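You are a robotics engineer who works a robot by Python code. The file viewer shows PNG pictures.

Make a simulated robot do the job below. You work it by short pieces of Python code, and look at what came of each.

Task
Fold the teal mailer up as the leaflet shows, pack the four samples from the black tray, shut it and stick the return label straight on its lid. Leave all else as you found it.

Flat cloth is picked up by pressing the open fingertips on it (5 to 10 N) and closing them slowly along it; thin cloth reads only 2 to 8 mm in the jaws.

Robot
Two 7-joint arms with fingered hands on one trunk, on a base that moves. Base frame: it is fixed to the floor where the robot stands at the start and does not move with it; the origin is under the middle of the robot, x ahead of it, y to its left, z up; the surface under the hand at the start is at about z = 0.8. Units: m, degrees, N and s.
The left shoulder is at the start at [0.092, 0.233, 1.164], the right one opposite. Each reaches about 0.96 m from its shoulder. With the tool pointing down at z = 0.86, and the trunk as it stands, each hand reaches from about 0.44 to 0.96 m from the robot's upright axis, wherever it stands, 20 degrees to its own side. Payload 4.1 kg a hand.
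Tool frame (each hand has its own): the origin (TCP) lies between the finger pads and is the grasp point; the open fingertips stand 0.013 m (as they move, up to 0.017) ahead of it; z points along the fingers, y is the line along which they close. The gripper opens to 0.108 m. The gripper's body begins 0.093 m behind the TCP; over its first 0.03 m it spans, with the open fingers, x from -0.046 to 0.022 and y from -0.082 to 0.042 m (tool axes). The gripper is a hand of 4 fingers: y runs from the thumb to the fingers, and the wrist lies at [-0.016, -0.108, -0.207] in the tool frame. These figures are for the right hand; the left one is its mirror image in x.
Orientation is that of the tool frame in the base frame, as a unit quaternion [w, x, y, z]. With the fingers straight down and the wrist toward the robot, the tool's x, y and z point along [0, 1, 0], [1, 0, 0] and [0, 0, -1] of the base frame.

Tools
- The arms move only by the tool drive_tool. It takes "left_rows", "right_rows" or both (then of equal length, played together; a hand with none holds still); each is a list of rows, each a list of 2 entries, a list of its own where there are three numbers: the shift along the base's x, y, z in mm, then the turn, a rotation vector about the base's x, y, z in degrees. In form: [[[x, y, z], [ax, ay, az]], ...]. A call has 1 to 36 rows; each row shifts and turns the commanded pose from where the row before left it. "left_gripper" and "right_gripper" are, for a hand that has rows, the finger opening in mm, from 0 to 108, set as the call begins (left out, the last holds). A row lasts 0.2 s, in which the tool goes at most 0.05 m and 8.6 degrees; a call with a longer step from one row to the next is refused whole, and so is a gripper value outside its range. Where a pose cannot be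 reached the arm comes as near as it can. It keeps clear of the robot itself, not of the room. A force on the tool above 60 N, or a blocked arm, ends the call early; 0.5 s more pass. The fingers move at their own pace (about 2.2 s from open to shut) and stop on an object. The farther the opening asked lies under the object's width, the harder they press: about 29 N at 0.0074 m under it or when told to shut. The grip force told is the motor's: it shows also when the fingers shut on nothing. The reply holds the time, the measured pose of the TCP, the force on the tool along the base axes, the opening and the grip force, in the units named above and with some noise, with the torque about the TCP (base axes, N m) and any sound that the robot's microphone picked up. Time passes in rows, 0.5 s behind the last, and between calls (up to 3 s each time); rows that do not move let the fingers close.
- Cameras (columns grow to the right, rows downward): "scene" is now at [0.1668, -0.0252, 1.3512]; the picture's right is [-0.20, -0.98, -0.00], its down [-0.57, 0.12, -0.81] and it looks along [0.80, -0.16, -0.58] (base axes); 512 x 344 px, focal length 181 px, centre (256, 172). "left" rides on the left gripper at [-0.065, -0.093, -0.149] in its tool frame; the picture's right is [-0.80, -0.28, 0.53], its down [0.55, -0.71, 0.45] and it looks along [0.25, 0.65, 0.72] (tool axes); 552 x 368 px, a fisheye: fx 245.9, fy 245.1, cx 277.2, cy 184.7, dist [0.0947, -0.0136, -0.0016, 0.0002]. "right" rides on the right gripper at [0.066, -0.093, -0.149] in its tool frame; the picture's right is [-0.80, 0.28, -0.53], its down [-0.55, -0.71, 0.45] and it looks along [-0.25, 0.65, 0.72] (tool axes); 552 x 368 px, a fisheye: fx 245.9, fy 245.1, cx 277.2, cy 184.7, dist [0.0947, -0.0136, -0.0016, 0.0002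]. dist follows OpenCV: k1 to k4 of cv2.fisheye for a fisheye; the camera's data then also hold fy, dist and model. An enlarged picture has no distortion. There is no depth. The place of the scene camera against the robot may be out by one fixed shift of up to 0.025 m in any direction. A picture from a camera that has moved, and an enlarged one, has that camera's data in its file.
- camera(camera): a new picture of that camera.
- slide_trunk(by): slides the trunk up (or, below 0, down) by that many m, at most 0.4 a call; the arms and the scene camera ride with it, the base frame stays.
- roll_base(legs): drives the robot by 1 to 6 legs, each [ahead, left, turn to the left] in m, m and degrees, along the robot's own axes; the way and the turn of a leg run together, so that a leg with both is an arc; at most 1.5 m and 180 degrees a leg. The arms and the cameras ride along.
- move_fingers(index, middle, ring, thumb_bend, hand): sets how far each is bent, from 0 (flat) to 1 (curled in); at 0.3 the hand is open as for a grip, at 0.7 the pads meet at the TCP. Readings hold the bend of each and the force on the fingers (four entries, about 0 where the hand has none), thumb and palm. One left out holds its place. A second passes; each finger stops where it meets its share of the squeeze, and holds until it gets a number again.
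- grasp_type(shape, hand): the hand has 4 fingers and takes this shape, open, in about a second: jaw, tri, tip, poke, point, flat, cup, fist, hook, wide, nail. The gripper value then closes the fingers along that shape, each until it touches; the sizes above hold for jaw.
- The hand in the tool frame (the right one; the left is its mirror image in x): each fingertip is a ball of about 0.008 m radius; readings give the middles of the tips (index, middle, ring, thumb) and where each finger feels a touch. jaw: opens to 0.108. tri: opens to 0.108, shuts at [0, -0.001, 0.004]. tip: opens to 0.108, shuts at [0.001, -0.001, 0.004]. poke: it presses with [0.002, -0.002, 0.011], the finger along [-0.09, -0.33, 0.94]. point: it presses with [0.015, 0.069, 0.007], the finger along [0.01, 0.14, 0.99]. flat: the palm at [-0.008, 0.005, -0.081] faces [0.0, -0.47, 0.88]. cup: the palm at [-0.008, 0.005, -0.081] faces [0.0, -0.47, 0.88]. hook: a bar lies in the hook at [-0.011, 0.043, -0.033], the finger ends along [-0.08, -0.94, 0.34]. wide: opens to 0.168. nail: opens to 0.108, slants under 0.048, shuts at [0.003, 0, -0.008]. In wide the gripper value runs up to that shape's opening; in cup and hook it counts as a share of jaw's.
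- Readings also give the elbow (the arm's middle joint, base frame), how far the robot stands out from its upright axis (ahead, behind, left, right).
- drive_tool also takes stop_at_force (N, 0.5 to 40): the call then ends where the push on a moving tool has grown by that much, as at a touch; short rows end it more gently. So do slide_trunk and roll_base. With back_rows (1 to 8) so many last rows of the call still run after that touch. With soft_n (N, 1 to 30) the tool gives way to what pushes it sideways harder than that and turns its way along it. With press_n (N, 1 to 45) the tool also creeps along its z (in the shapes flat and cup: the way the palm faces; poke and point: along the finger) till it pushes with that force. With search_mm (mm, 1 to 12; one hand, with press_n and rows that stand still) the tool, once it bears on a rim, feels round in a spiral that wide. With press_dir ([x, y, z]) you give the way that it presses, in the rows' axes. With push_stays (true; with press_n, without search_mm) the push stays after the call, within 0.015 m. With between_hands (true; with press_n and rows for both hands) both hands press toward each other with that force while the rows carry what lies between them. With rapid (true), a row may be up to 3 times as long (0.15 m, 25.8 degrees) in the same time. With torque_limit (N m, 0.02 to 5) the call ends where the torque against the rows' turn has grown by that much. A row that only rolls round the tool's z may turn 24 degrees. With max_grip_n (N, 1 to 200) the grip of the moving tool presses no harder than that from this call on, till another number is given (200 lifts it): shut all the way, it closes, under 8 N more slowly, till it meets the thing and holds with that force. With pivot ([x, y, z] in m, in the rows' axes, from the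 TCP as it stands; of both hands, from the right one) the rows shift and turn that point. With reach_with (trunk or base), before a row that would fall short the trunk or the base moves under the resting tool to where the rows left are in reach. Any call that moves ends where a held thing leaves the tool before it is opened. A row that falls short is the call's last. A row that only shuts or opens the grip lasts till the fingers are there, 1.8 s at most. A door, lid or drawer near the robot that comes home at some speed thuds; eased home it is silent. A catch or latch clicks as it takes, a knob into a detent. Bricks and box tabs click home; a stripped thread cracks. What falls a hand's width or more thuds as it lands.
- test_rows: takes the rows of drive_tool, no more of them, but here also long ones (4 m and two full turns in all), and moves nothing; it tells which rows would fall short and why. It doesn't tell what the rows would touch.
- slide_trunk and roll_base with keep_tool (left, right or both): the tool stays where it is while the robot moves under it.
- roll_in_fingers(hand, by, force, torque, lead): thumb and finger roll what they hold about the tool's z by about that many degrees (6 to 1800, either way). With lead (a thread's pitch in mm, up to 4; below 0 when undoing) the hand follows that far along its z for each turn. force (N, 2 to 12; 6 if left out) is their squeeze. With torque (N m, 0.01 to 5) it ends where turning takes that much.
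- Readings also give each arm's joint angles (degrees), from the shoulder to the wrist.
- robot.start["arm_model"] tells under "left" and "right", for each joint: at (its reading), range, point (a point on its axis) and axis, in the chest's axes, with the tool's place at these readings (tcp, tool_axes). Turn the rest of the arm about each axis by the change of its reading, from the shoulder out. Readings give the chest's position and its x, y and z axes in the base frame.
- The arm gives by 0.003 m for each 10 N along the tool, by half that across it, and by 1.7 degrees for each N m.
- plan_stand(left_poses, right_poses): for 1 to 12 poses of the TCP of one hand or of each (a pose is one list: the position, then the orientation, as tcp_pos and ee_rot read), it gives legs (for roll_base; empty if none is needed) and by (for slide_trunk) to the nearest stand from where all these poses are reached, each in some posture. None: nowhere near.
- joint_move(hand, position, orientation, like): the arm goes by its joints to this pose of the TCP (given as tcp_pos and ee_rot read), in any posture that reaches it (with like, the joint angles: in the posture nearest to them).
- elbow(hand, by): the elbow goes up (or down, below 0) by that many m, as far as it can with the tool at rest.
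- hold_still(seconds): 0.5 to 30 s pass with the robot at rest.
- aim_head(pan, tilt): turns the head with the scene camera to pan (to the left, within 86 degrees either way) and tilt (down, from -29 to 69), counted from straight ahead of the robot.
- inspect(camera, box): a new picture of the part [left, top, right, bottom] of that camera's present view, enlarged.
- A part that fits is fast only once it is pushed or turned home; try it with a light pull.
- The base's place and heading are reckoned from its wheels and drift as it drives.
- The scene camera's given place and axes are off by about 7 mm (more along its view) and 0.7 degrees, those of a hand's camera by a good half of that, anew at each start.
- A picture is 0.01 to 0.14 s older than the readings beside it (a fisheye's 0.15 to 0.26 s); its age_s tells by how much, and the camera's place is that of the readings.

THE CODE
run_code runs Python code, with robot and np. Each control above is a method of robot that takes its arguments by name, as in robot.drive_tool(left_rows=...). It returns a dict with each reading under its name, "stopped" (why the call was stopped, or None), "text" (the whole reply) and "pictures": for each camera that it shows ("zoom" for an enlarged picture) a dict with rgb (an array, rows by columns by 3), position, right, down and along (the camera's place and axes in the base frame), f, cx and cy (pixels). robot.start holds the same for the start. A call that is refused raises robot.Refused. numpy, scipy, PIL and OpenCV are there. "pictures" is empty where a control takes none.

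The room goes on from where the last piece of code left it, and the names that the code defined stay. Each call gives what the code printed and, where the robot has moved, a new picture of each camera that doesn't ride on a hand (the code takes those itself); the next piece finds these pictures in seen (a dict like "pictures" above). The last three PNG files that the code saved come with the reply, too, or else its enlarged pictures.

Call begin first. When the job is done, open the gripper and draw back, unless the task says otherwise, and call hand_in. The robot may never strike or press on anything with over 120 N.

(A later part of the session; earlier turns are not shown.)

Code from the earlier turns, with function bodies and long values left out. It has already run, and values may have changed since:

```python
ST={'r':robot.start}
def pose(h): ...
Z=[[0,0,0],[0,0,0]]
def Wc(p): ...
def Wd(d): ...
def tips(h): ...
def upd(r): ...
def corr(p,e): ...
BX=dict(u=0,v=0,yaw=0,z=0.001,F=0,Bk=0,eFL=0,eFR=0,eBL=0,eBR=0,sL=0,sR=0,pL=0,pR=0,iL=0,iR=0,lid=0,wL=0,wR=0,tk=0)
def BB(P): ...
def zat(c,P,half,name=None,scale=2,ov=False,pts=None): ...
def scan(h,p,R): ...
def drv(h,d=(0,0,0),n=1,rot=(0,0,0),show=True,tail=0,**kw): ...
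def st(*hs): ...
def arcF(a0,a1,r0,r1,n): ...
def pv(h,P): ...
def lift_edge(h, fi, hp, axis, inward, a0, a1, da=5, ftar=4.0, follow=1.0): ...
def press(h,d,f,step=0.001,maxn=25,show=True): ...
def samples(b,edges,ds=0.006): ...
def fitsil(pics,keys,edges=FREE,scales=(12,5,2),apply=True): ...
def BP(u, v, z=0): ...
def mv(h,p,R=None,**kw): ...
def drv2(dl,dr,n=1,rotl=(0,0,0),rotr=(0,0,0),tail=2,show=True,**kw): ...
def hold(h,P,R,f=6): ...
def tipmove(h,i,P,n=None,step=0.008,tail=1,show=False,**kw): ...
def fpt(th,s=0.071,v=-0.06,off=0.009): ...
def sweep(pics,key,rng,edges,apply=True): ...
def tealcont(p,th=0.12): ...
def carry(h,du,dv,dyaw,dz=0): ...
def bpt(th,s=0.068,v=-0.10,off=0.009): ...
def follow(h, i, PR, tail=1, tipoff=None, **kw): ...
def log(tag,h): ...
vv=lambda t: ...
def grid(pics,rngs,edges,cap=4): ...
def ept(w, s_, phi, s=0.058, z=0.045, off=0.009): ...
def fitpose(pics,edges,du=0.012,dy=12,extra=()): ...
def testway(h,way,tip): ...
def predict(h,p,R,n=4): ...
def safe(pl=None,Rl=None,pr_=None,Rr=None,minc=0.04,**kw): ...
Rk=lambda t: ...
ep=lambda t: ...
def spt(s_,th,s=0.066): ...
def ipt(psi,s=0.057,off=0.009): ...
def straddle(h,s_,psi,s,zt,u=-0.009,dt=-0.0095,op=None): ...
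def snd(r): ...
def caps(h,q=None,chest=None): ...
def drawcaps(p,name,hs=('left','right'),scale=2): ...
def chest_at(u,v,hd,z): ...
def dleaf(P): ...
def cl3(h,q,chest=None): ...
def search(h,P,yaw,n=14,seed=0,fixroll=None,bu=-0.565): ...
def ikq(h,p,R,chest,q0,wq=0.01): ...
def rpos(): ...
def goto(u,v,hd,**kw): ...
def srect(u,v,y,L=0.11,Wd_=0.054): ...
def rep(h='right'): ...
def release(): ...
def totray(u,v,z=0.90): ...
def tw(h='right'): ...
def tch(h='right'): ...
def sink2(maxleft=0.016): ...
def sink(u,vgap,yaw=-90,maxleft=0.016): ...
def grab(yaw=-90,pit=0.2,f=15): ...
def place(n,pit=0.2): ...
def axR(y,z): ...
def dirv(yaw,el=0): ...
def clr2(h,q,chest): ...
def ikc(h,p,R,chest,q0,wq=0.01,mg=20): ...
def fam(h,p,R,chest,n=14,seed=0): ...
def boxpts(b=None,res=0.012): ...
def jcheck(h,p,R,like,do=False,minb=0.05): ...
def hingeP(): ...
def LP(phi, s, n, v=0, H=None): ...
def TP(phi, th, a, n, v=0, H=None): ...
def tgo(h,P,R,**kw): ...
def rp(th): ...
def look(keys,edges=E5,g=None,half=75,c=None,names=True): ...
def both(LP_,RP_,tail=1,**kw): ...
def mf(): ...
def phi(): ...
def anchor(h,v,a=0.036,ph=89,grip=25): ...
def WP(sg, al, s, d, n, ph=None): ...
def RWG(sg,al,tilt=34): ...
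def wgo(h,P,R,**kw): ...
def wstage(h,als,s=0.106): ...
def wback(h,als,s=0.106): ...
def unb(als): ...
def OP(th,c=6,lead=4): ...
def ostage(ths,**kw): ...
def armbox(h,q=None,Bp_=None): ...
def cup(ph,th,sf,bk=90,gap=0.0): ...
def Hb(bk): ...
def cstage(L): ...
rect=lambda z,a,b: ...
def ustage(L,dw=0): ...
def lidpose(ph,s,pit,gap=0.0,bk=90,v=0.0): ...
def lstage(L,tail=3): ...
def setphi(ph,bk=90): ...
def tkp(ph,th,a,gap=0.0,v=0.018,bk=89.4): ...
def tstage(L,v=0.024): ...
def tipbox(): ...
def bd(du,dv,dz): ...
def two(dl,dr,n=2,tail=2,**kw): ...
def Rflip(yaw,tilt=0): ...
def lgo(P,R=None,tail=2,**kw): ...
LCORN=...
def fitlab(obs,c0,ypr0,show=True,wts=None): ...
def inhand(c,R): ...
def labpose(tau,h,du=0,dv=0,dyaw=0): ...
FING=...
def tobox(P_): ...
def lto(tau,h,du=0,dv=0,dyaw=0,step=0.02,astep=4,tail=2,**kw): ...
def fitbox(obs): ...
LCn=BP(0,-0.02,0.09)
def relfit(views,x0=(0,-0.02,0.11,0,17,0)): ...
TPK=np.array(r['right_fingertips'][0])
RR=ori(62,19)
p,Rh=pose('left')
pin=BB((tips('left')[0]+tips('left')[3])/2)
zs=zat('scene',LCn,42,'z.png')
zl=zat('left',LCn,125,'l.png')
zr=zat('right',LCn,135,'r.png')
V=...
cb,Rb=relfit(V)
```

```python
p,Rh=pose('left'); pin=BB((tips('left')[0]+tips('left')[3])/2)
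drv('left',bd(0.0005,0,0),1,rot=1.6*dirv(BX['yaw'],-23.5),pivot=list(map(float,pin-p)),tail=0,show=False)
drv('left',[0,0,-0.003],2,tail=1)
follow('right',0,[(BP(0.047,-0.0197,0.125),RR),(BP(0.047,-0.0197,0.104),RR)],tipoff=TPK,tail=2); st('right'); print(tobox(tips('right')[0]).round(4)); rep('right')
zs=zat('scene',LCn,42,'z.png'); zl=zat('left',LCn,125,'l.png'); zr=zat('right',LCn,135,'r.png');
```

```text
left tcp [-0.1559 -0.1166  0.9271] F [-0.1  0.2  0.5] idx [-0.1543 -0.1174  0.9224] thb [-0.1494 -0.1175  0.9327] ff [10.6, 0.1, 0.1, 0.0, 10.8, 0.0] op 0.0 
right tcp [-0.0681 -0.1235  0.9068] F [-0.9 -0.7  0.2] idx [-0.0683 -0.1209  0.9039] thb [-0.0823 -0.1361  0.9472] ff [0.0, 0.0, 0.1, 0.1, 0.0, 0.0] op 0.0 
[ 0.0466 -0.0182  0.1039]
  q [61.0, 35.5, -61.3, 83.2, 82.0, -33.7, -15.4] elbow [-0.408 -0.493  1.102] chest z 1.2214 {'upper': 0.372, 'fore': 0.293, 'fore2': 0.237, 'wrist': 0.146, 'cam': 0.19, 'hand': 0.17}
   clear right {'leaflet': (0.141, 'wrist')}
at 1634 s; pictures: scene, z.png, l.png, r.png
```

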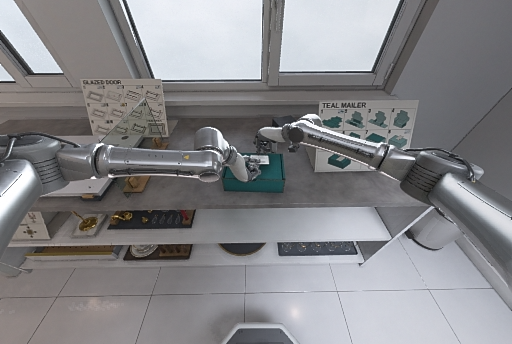

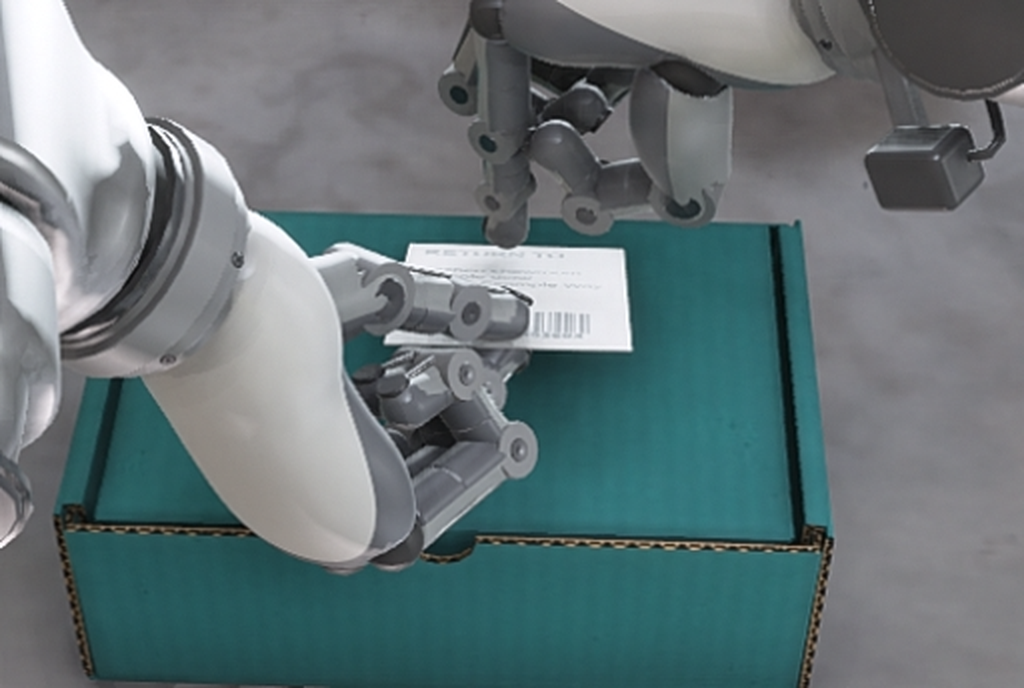

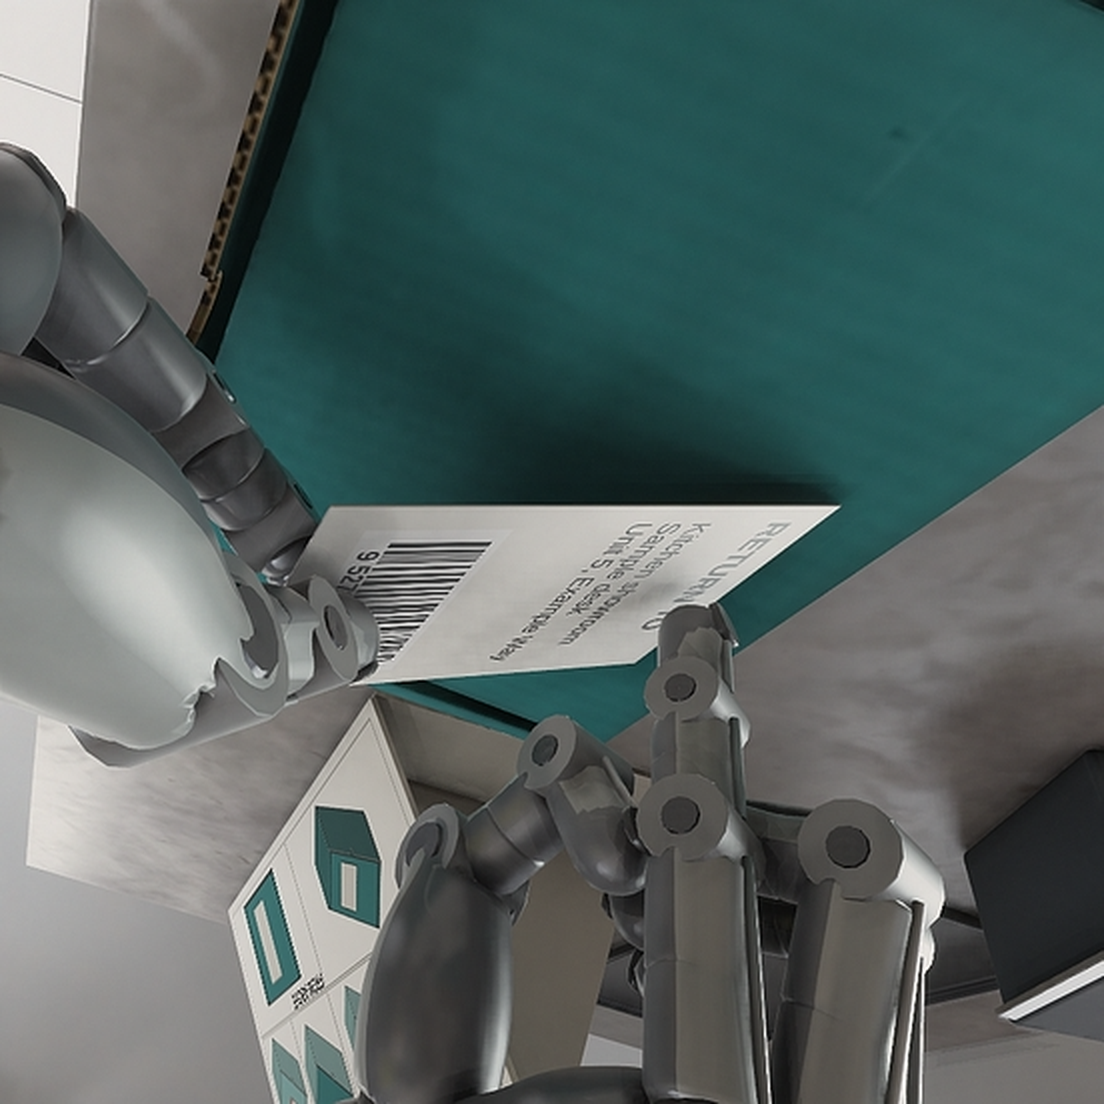

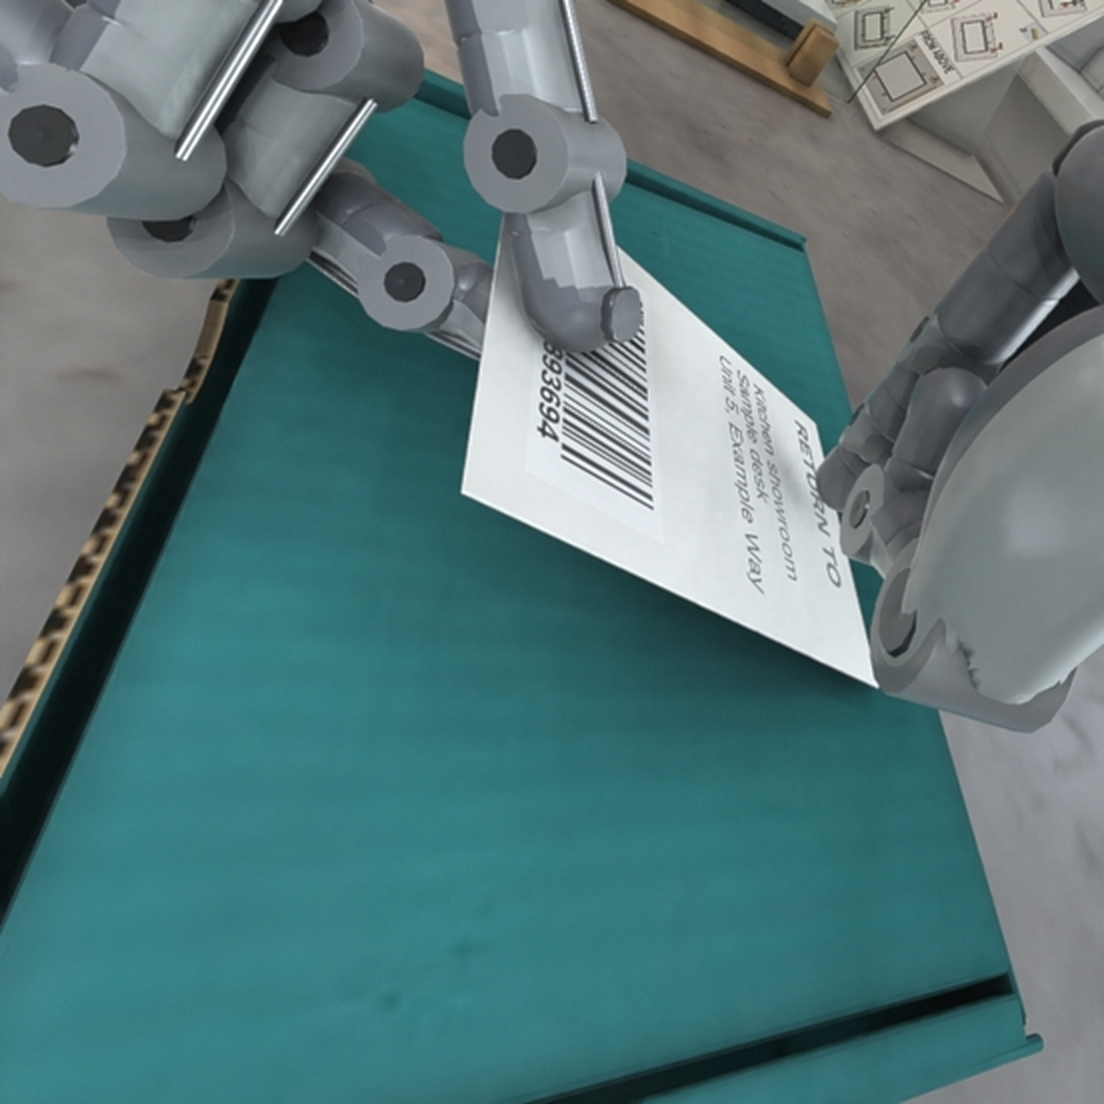

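```python
drv('right',bd(-0.002,-0.002,-0.002),1,tail=1,show=False)
press('right',[0,0,-1],1.2,step=0.001,maxn=14); tch(); print(tobox(tips('right')[0]).round(4)); st('left')
zs=zat('scene',LCn,42,'z.png'); zl=zat('left',LCn,125,'l.png'); zr=zat('right',LCn,135,'r.png');
```

```text
right tcp [-0.0704 -0.1275  0.8994] F [0.5 0.6 3.7] idx [-0.0715 -0.1245  0.8958] thb [-0.0846 -0.1401  0.9398] ff [2.4, 0.0, 0.1, 0.0, 0.0, 0.1] op 0.0 
    touch W [[-0.0724, -0.1222, 0.8902], None, None, None]
[ 0.0436 -0.022   0.0958]
left tcp [-0.156  -0.1165  0.9271] F [-0.5  0.1 -0.2] idx [-0.1544 -0.1173  0.9224] thb [-0.1495 -0.1174  0.9327] ff [10.7, 0.0, 0.1, 0.0, 10.3, 0.0] op 0.0
at 1638 s; pictures: scene, z.png, l.png, r.png
```

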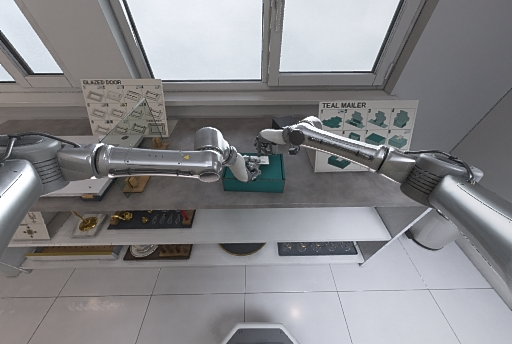

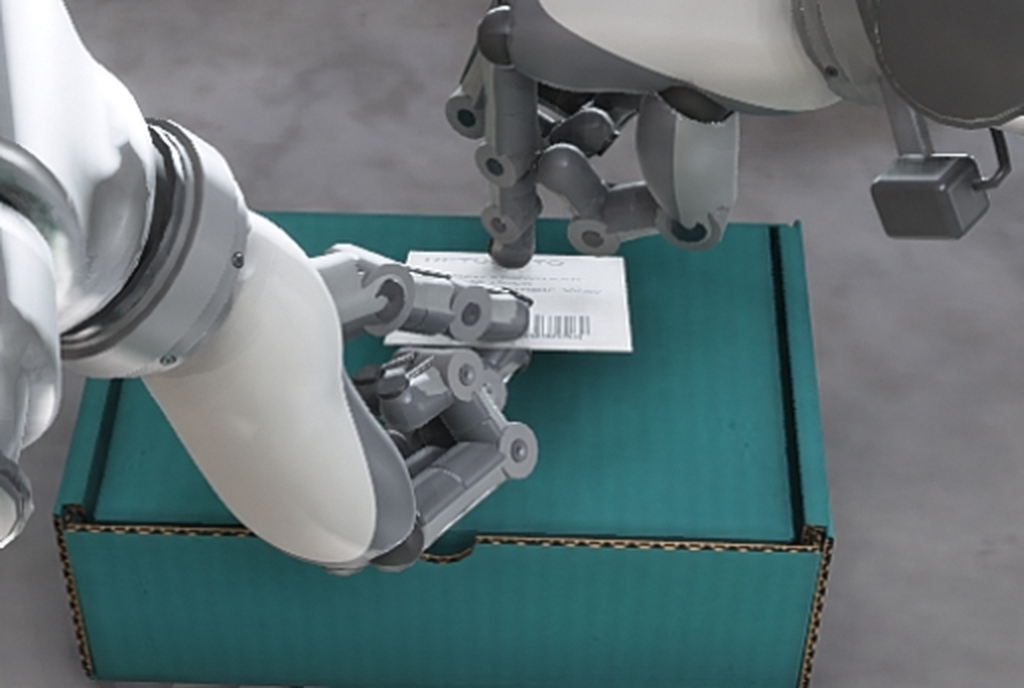

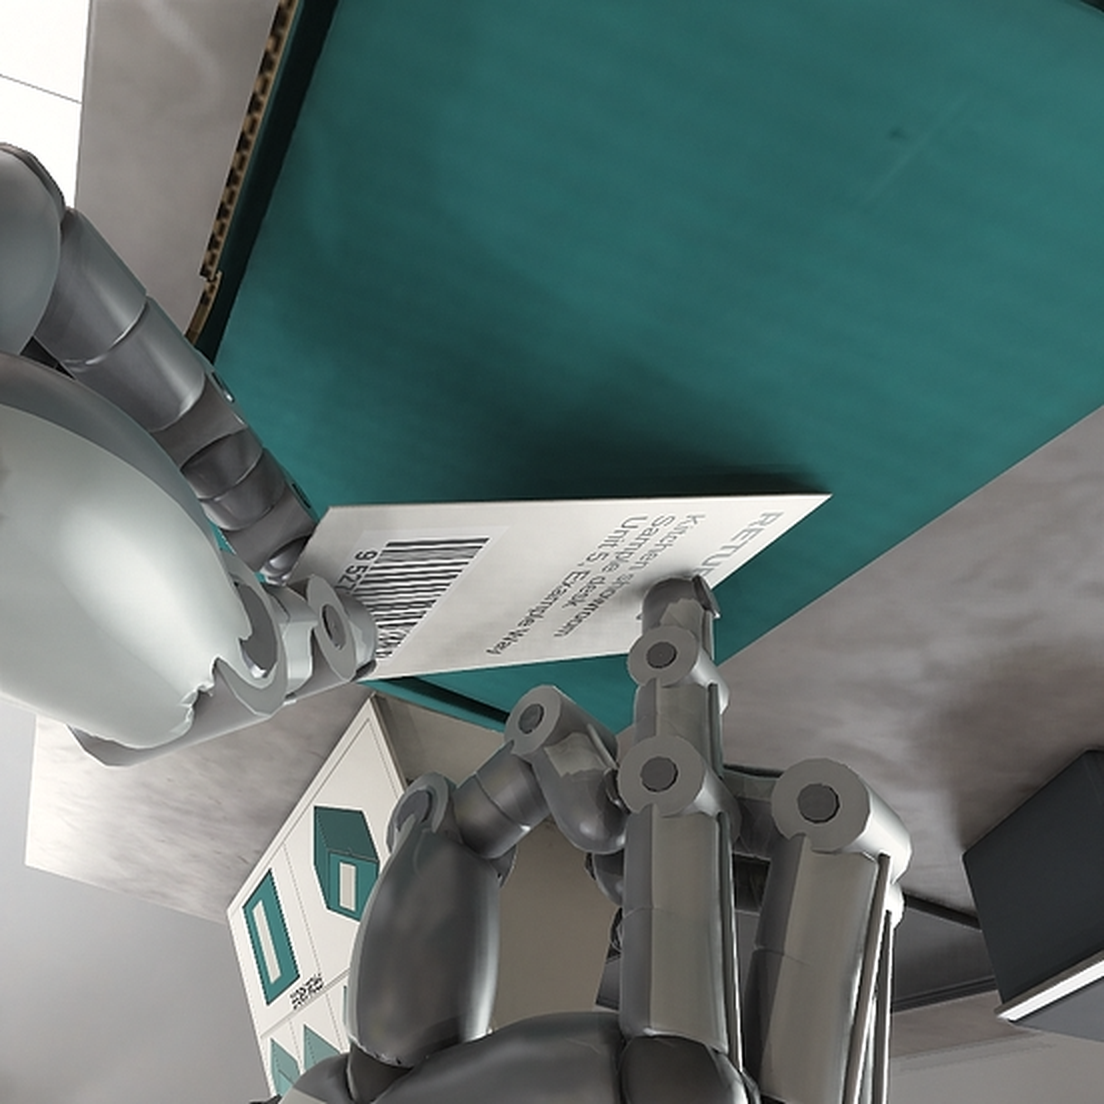

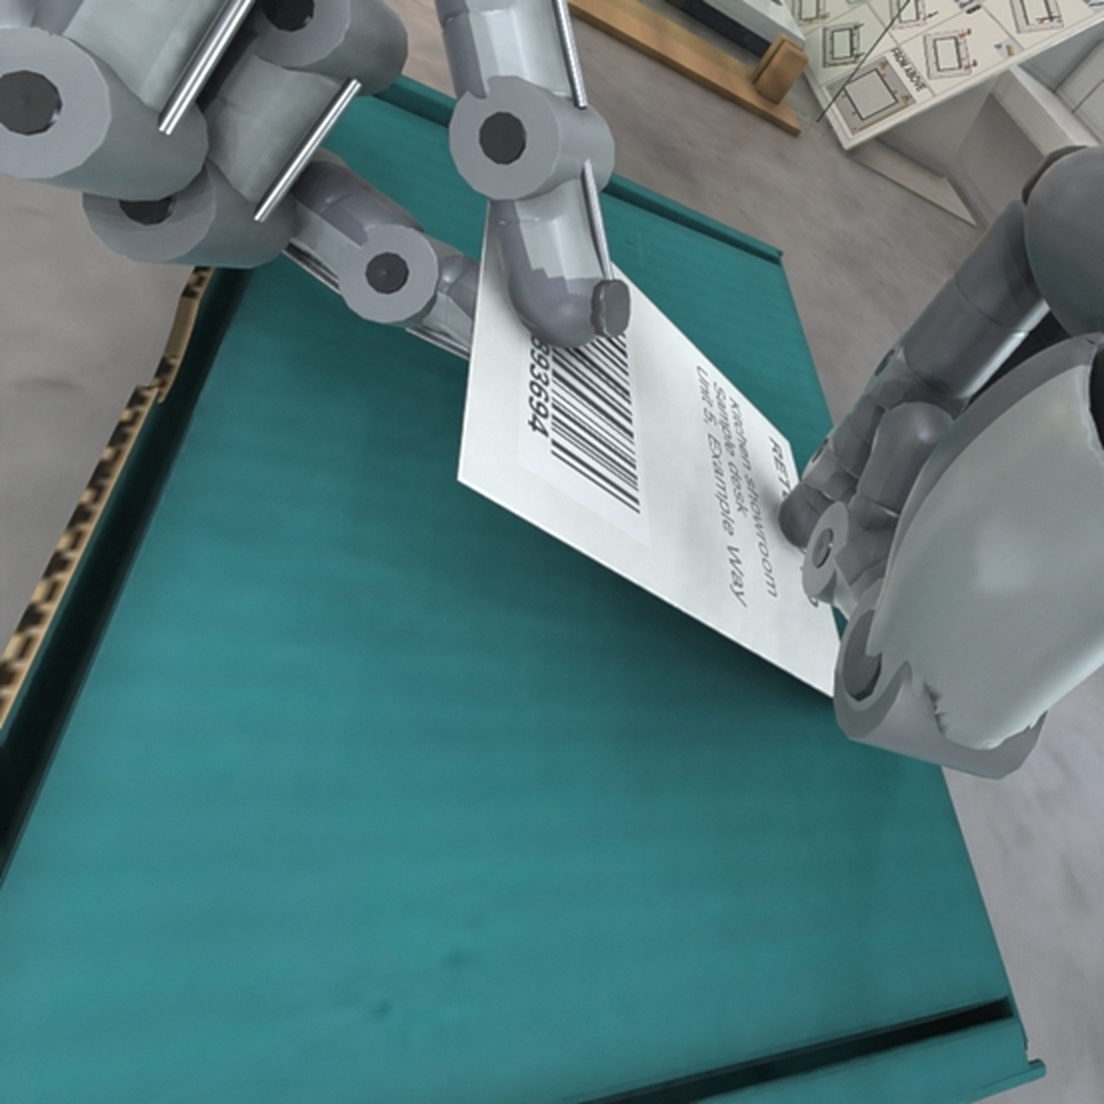

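```python
r=upd(robot.drive_tool(right_rows=[Z]*4,press_n=3,push_stays=True)); st('right'); mf()
p,Rh=pose('left'); print([(round(float(tobox(Wc(p+Rh.apply(f[:3])))[0]),3),round(float(tobox(Wc(p+Rh.apply(f[:3])))[2]-f[3]-0.082),3)) for f in FING]); print(ST['r']['left_bend'])
drv('left',bd(-0.002,0,-0.005),4,tail=3); st('right')
r=upd(robot.move_fingers(thumb_bend=0.55,hand='left')); st(); print(r['left_fingertips'],r['left_bend'])
zs=zat('scene',LCn,42,'z.png'); zr=zat('right',LCn,135,'r.png');
```

```text
right tcp [-0.0703 -0.1275  0.8994] F [-0.3 -0.1  2.8] idx [-0.0713 -0.1249  0.897 ] thb [-0.0845 -0.1401  0.9398] ff [2.4, 0.0, 0.0, 0.0, 0.0, 0.0] op 0.0 
    meanF [[-0.1, 0.2, -0.3], [0.2, 0.0, 2.5]]
[(-0.038, 0.032), (-0.06, 0.026), (-0.085, 0.014), (-0.112, 0.028), (-0.087, 0.019), (-0.073, 0.037), (-0.1, 0.027), (-0.087, 0.045)]
[0.71, 1.0, 1.0, 0.7]
left tcp [-0.1572 -0.1162  0.9231] F [-1.4  0.3 -0.6] idx [-0.1556 -0.1171  0.9184] thb [-0.1508 -0.1172  0.9288] ff [10.8, 0.1, 0.0, 0.1, 10.5, 0.0] op 0.0 
right tcp [-0.07   -0.1259  0.8987] F [ 1.  -0.3  2.8] idx [-0.0712 -0.1228  0.8951] thb [-0.0842 -0.1384  0.9391] ff [3.2, 0.1, 0.0, 0.0, 0.0, 0.0] op 0.0 
left tcp [-0.1569 -0.1162  0.923 ] F [ 0.1 -0.3 -0.1] idx [-0.1552 -0.1175  0.9183] thb [-0.1434 -0.1168  0.9483] ff [0.6, 0.1, 0.1, 0.1, 0.0, 0.0] op 0.0167 
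right tcp [-0.07   -0.1254  0.8988] F [ 0.7 -0.8  3.5] idx [-0.0719 -0.1243  0.8962] thb [-0.0842 -0.1379  0.9392] ff [3.4, 0.0, 0.0, 0.0, 0.0, 0.0] op 0.0 
[[-0.0018, 0.0035, 0.0034], [0.0094, -0.0032, -0.0631], [0.0279, -0.0035, -0.0708], [0.0022, -0.0285, 0.0024]] [0.71, 1.0, 1.0, 0.56]
at 1642 s; pictures: scene, z.png, r.png
```

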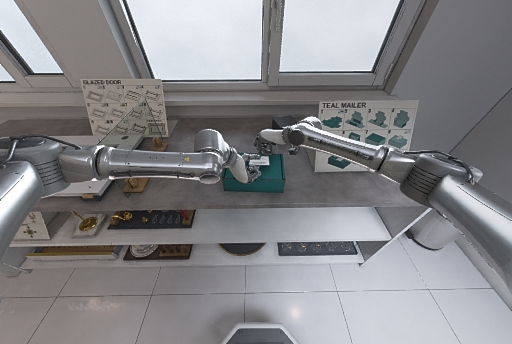

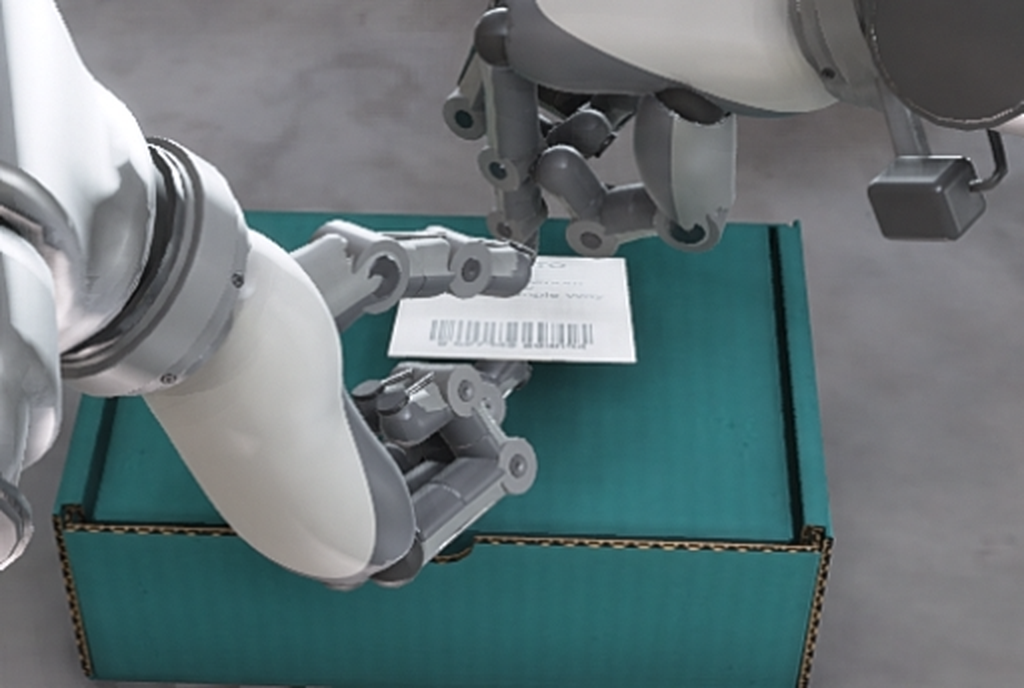

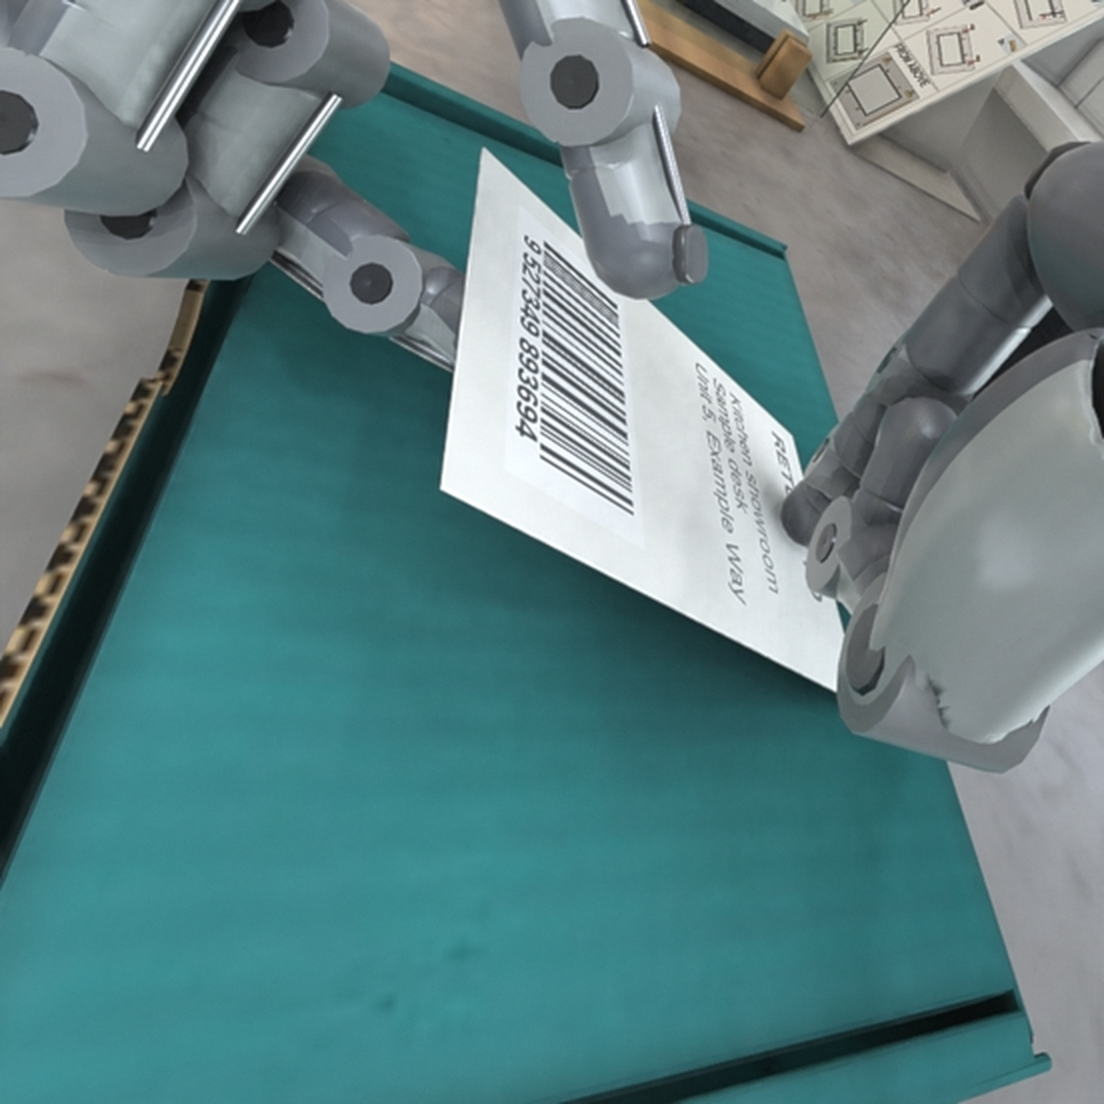

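```python
def fclear(d):
    p,Rh=pose('left'); Pts=np.array([tobox(Wc(p+Rh.apply(f[:3]))) for f in FING])+np.array(d); m=1
    for a,b in ((0,1),(1,2),(2,3),(4,5),(6,7)):
        for t in np.linspace(0,1,8):
            X=Pts[a]*(1-t)+Pts[b]*t; rr=FING[a,3]*(1-t)+FING[b,3]*t
            m=min(m,np.hypot(max(0,-0.084-X[0]),max(0,X[2]-0.083))-rr)
    return round(float(m),4)
print([fclear(d) for d in ((0,0,0),(-0.008,0,-0.007),(-0.015,0,-0.011),(-0.022,0,-0.014),(-0.035,0,-0.014))])
drv('left',bd(-0.008,0,-0.007),8,tail=3); st('right'); mf()
zs=zat('scene',LCn,42,'z.png'); zr=zat('right',LCn,135,'r.png');
```

```text
[0.0093, 0.0053, 0.0046, 0.0049, 0.0094]
left tcp [-0.1647 -0.1147  0.9147] F [ 0.5 -0.4 -0.1] idx [-0.163  -0.1152  0.9107] thb [-0.1511 -0.1153  0.94  ] ff [0.3, 0.0, 0.1, 0.0, 0.1, 0.0] op 0.0165 
right tcp [-0.0711 -0.1259  0.8966] F [0.2 0.1 2.7] idx [-0.0719 -0.1236  0.894 ] thb [-0.0853 -0.1384  0.937 ] ff [2.6, 0.1, 0.0, 0.0, 0.0, 0.1] op 0.0 
    meanF [[-0.2, -0.2, -0.3], [-0.2, -0.1, 2.6]]
at 1645 s; pictures: scene, z.png, r.png
```

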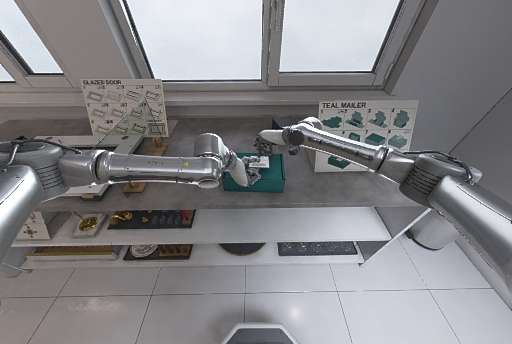

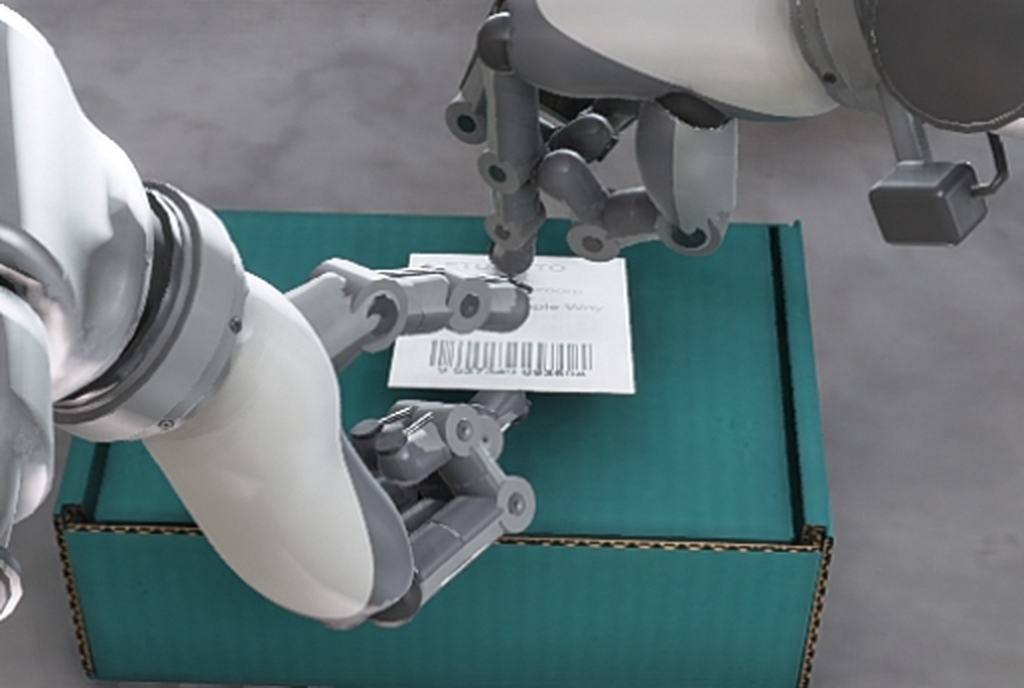

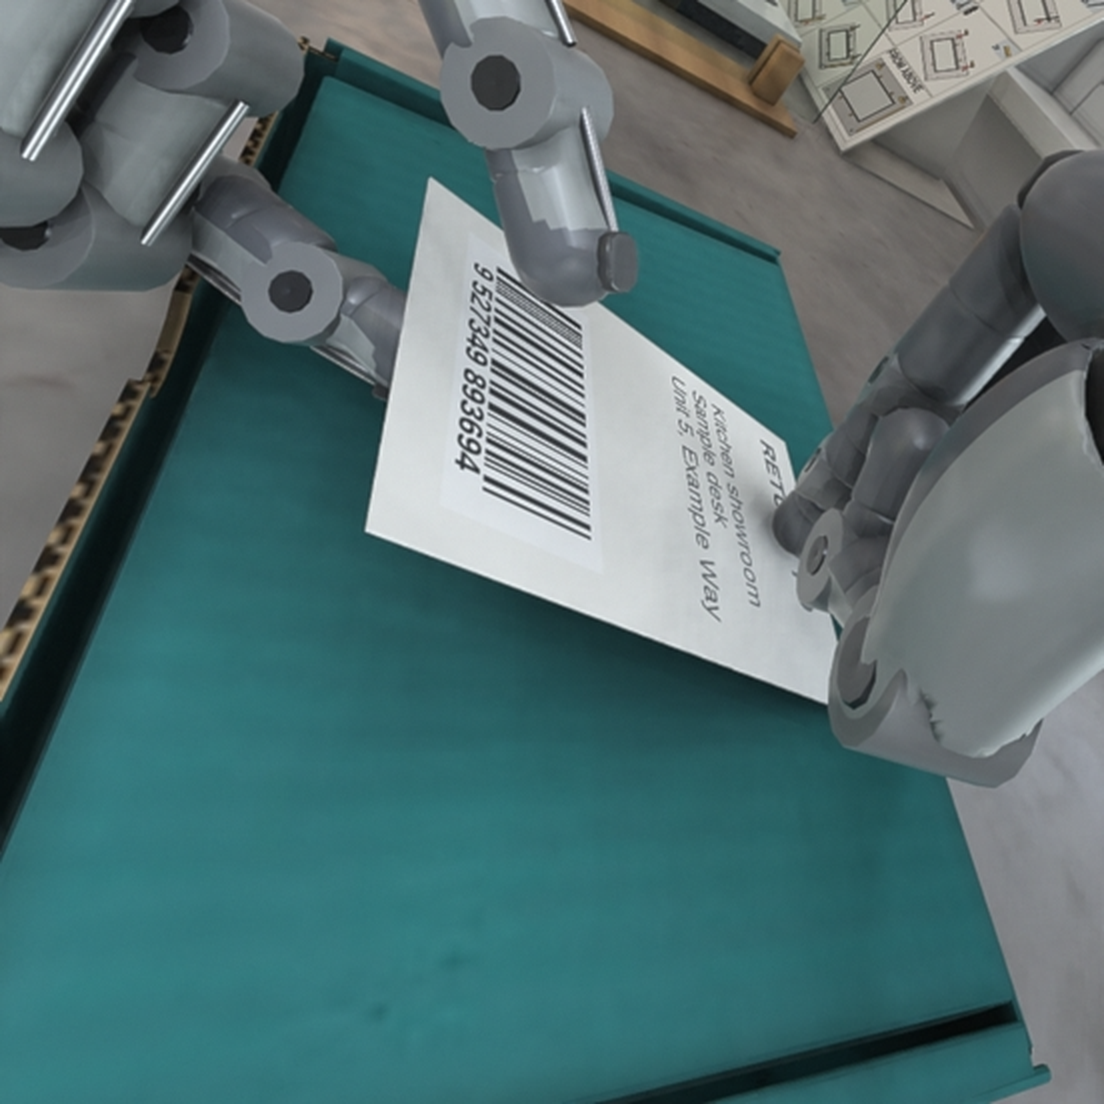

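```python
drv('left',bd(-0.007,0,-0.004),8,tail=2); st('right')
drv('left',bd(-0.008,0,-0.003),10,tail=2); st('right')
drv('left',bd(-0.014,0,0),12,tail=4); st('right'); mf()
zs=zat('scene',LCn,42,'z.png'); zl=zat('left',LCn,125,'l.png'); zr=zat('right',LCn,135,'r.png');
```

```text
left tcp [-0.1722 -0.1143  0.9117] F [0.8 0.8 0.1] idx [-0.1705 -0.1149  0.9077] thb [-0.1586 -0.115   0.937 ] ff [0.2, 0.0, 0.0, 0.1, 0.0, 0.0] op 0.0165 
right tcp [-0.0701 -0.1256  0.896 ] F [ 0.1 -0.6  2.6] idx [-0.0704 -0.121   0.8932] thb [-0.0843 -0.1382  0.9364] ff [2.5, 0.0, 0.1, 0.0, 0.0, 0.0] op 0.0 
left tcp [-0.1798 -0.1131  0.9094] F [-0.1 -0.2 -1.1] idx [-0.1781 -0.1137  0.9054] thb [-0.1662 -0.1138  0.9347] ff [0.4, 0.0, 0.0, 0.0, 0.0, 0.0] op 0.0165 
right tcp [-0.0704 -0.1261  0.8941] F [ 0.3 -0.8  2.2] idx [-0.0706 -0.1216  0.8913] thb [-0.0845 -0.1387  0.9345] ff [2.6, 0.1, 0.0, 0.0, 0.0, 0.0] op 0.0 
left tcp [-0.1944 -0.1129  0.9076] F [-0.1  0.1  0.4] idx [-0.1927 -0.1135  0.9036] thb [-0.1809 -0.1136  0.9329] ff [0.1, 0.1, 0.0, 0.0, 0.0, 0.0] op 0.0162 
right tcp [-0.0711 -0.1262  0.8924] F [-0.7 -0.9  3.4] idx [-0.0724 -0.1243  0.8905] thb [-0.0853 -0.1389  0.9328] ff [3.6, 0.1, 0.0, 0.0, 0.0, 0.0] op 0.0 
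    meanF [[-0.2, -0.2, -0.1], [-1.1, -0.9, 3.2]]
at 1653 s; pictures: scene, z.png, l.png, r.png
```

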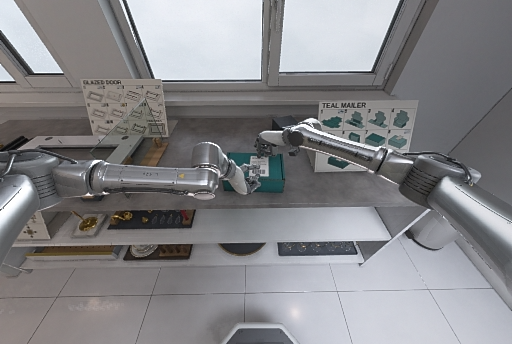

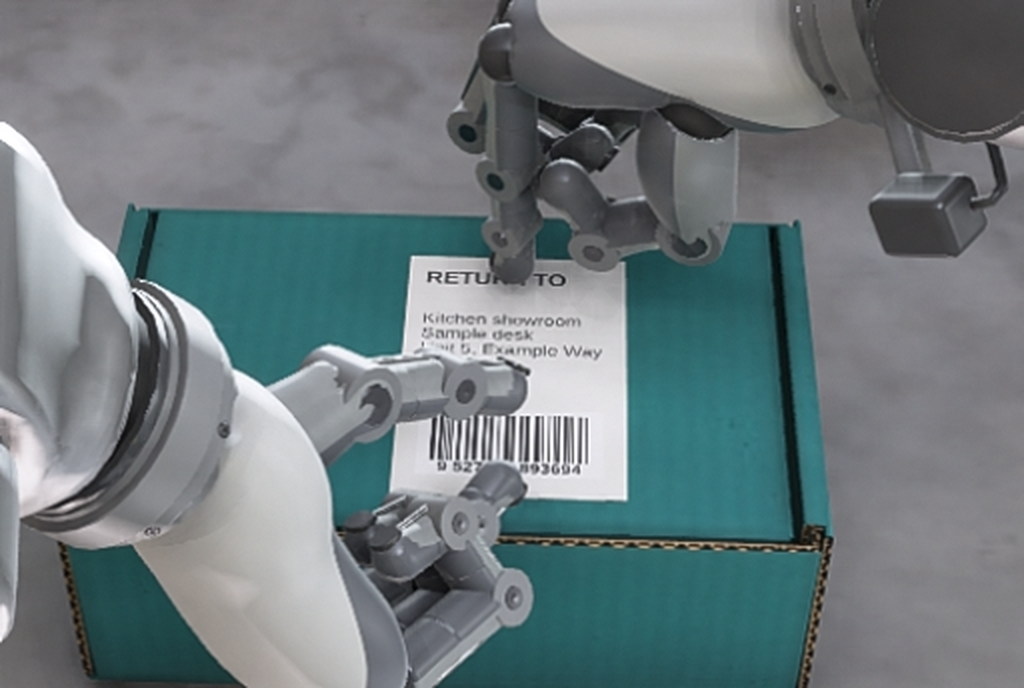

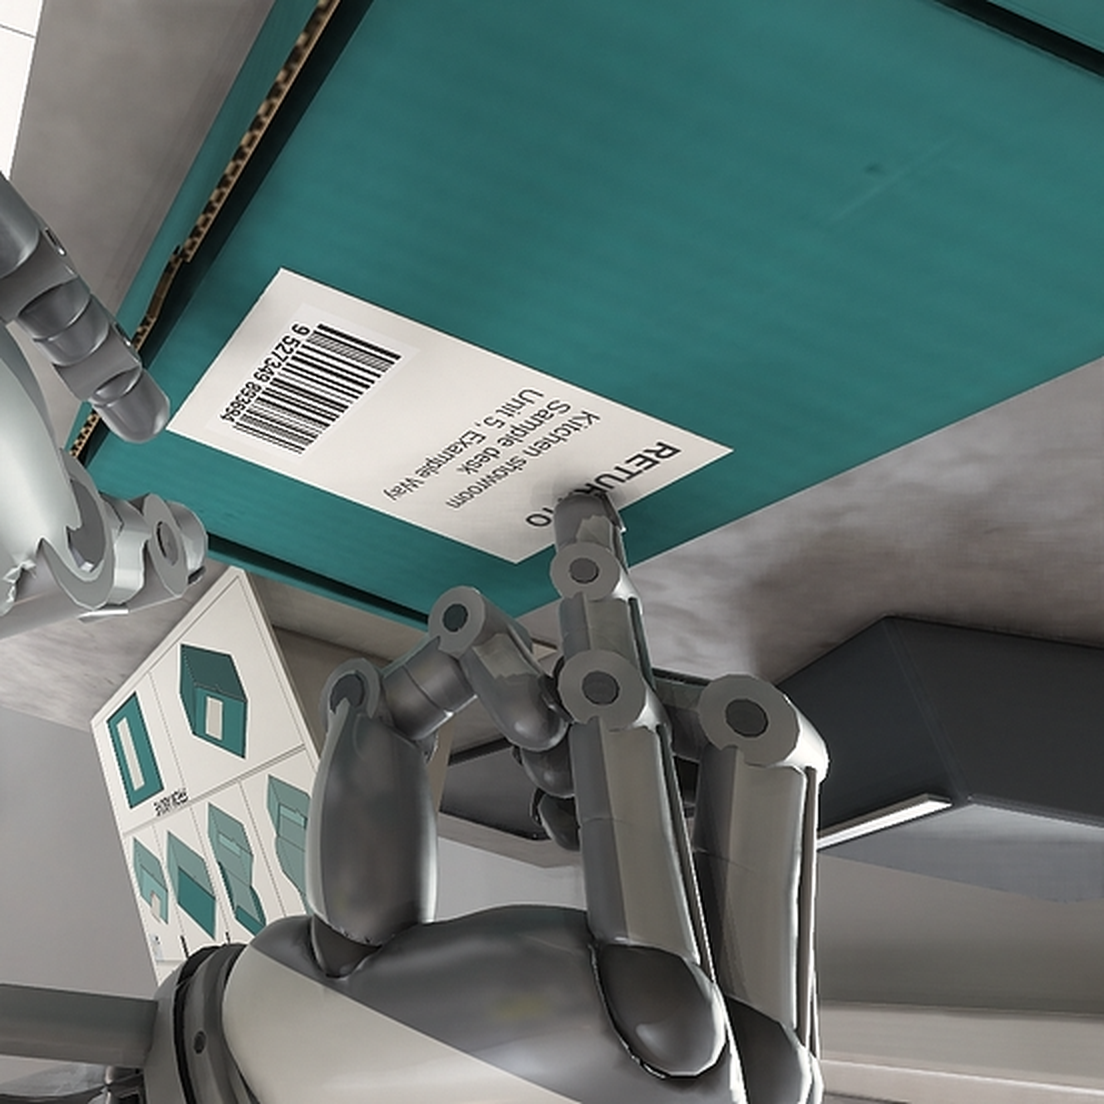

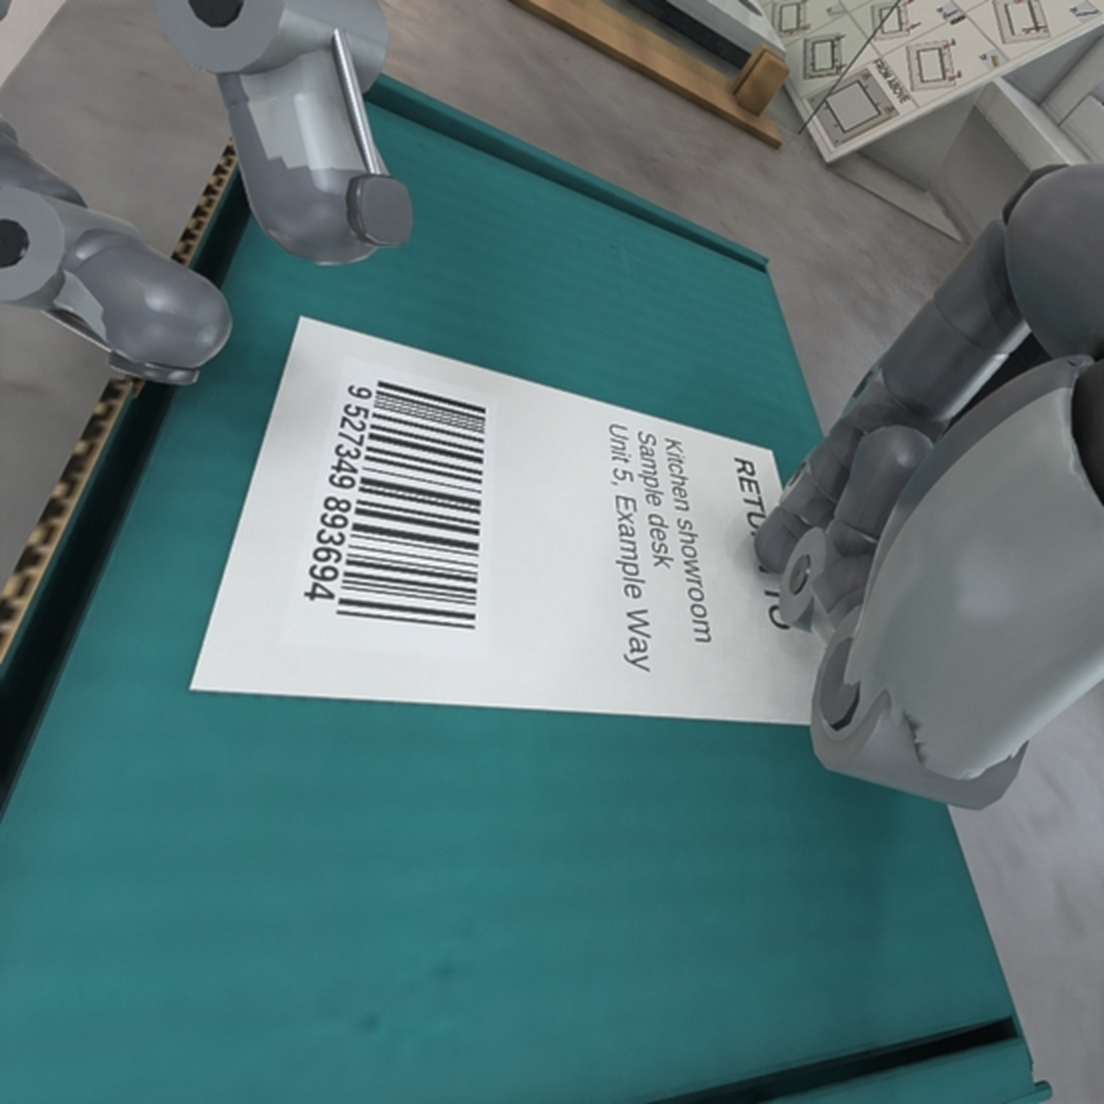

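```python
drv('left',bd(-0.03,0.01,0.04),4,tail=0,show=False); drv('left',bd(-0.03,0.10,0.05),5,tail=0); rep('left')
def dab(u,v,f=8):
    if u is not None:
        drv('right',[0,0,0.012],2,tail=0,show=False)
        follow('right',0,[(BP(u,v,0.102),RR),(BP(u,v,0.0935),RR)],tipoff=TPK,tail=1)
    r=upd(robot.drive_tool(right_rows=[Z]*9,press_n=f)); print(tobox(tips('right')[0]).round(4),r['right_finger forces'][0],Wd(r['right_mean force']).round(1),r['stopped'])
dab(None,None)
for u,v in [(0.0,-0.0197),(-0.044,-0.0197)]: dab(u,v)
zs=zat('scene',LCn,42,'z.png');
```

```text
left tcp [-0.2467  0.0021  0.9981] F [-0.7  0.8 -0.2] idx [-0.245   0.0015  0.9941] thb [-0.2331  0.0014  1.0234] ff [0.0, 0.0, 0.0, 0.0, 0.0, 0.0] op 0.0162 
  q [65.6, 74.4, -79.9, 136.6, 63.6, -35.8, -124.8] elbow [-0.501  0.436  1.235] chest z 1.2226 {'upper': 0.862, 'fore': 0.832, 'fore2': 0.645, 'wrist': 0.554, 'cam': 0.593, 'hand': 0.454}
   clear left {}
[ 0.0396 -0.0247  0.0916] 8.5 [0.7 1.4 7.7] None
[-0.0016 -0.0215  0.0884] 8.8 [-1.3 -0.2  6.4] None
[-0.0433 -0.0193  0.0868] 6.7 [-0.5  0.1  6.2] None
at 1668 s; pictures: scene, z.png
```

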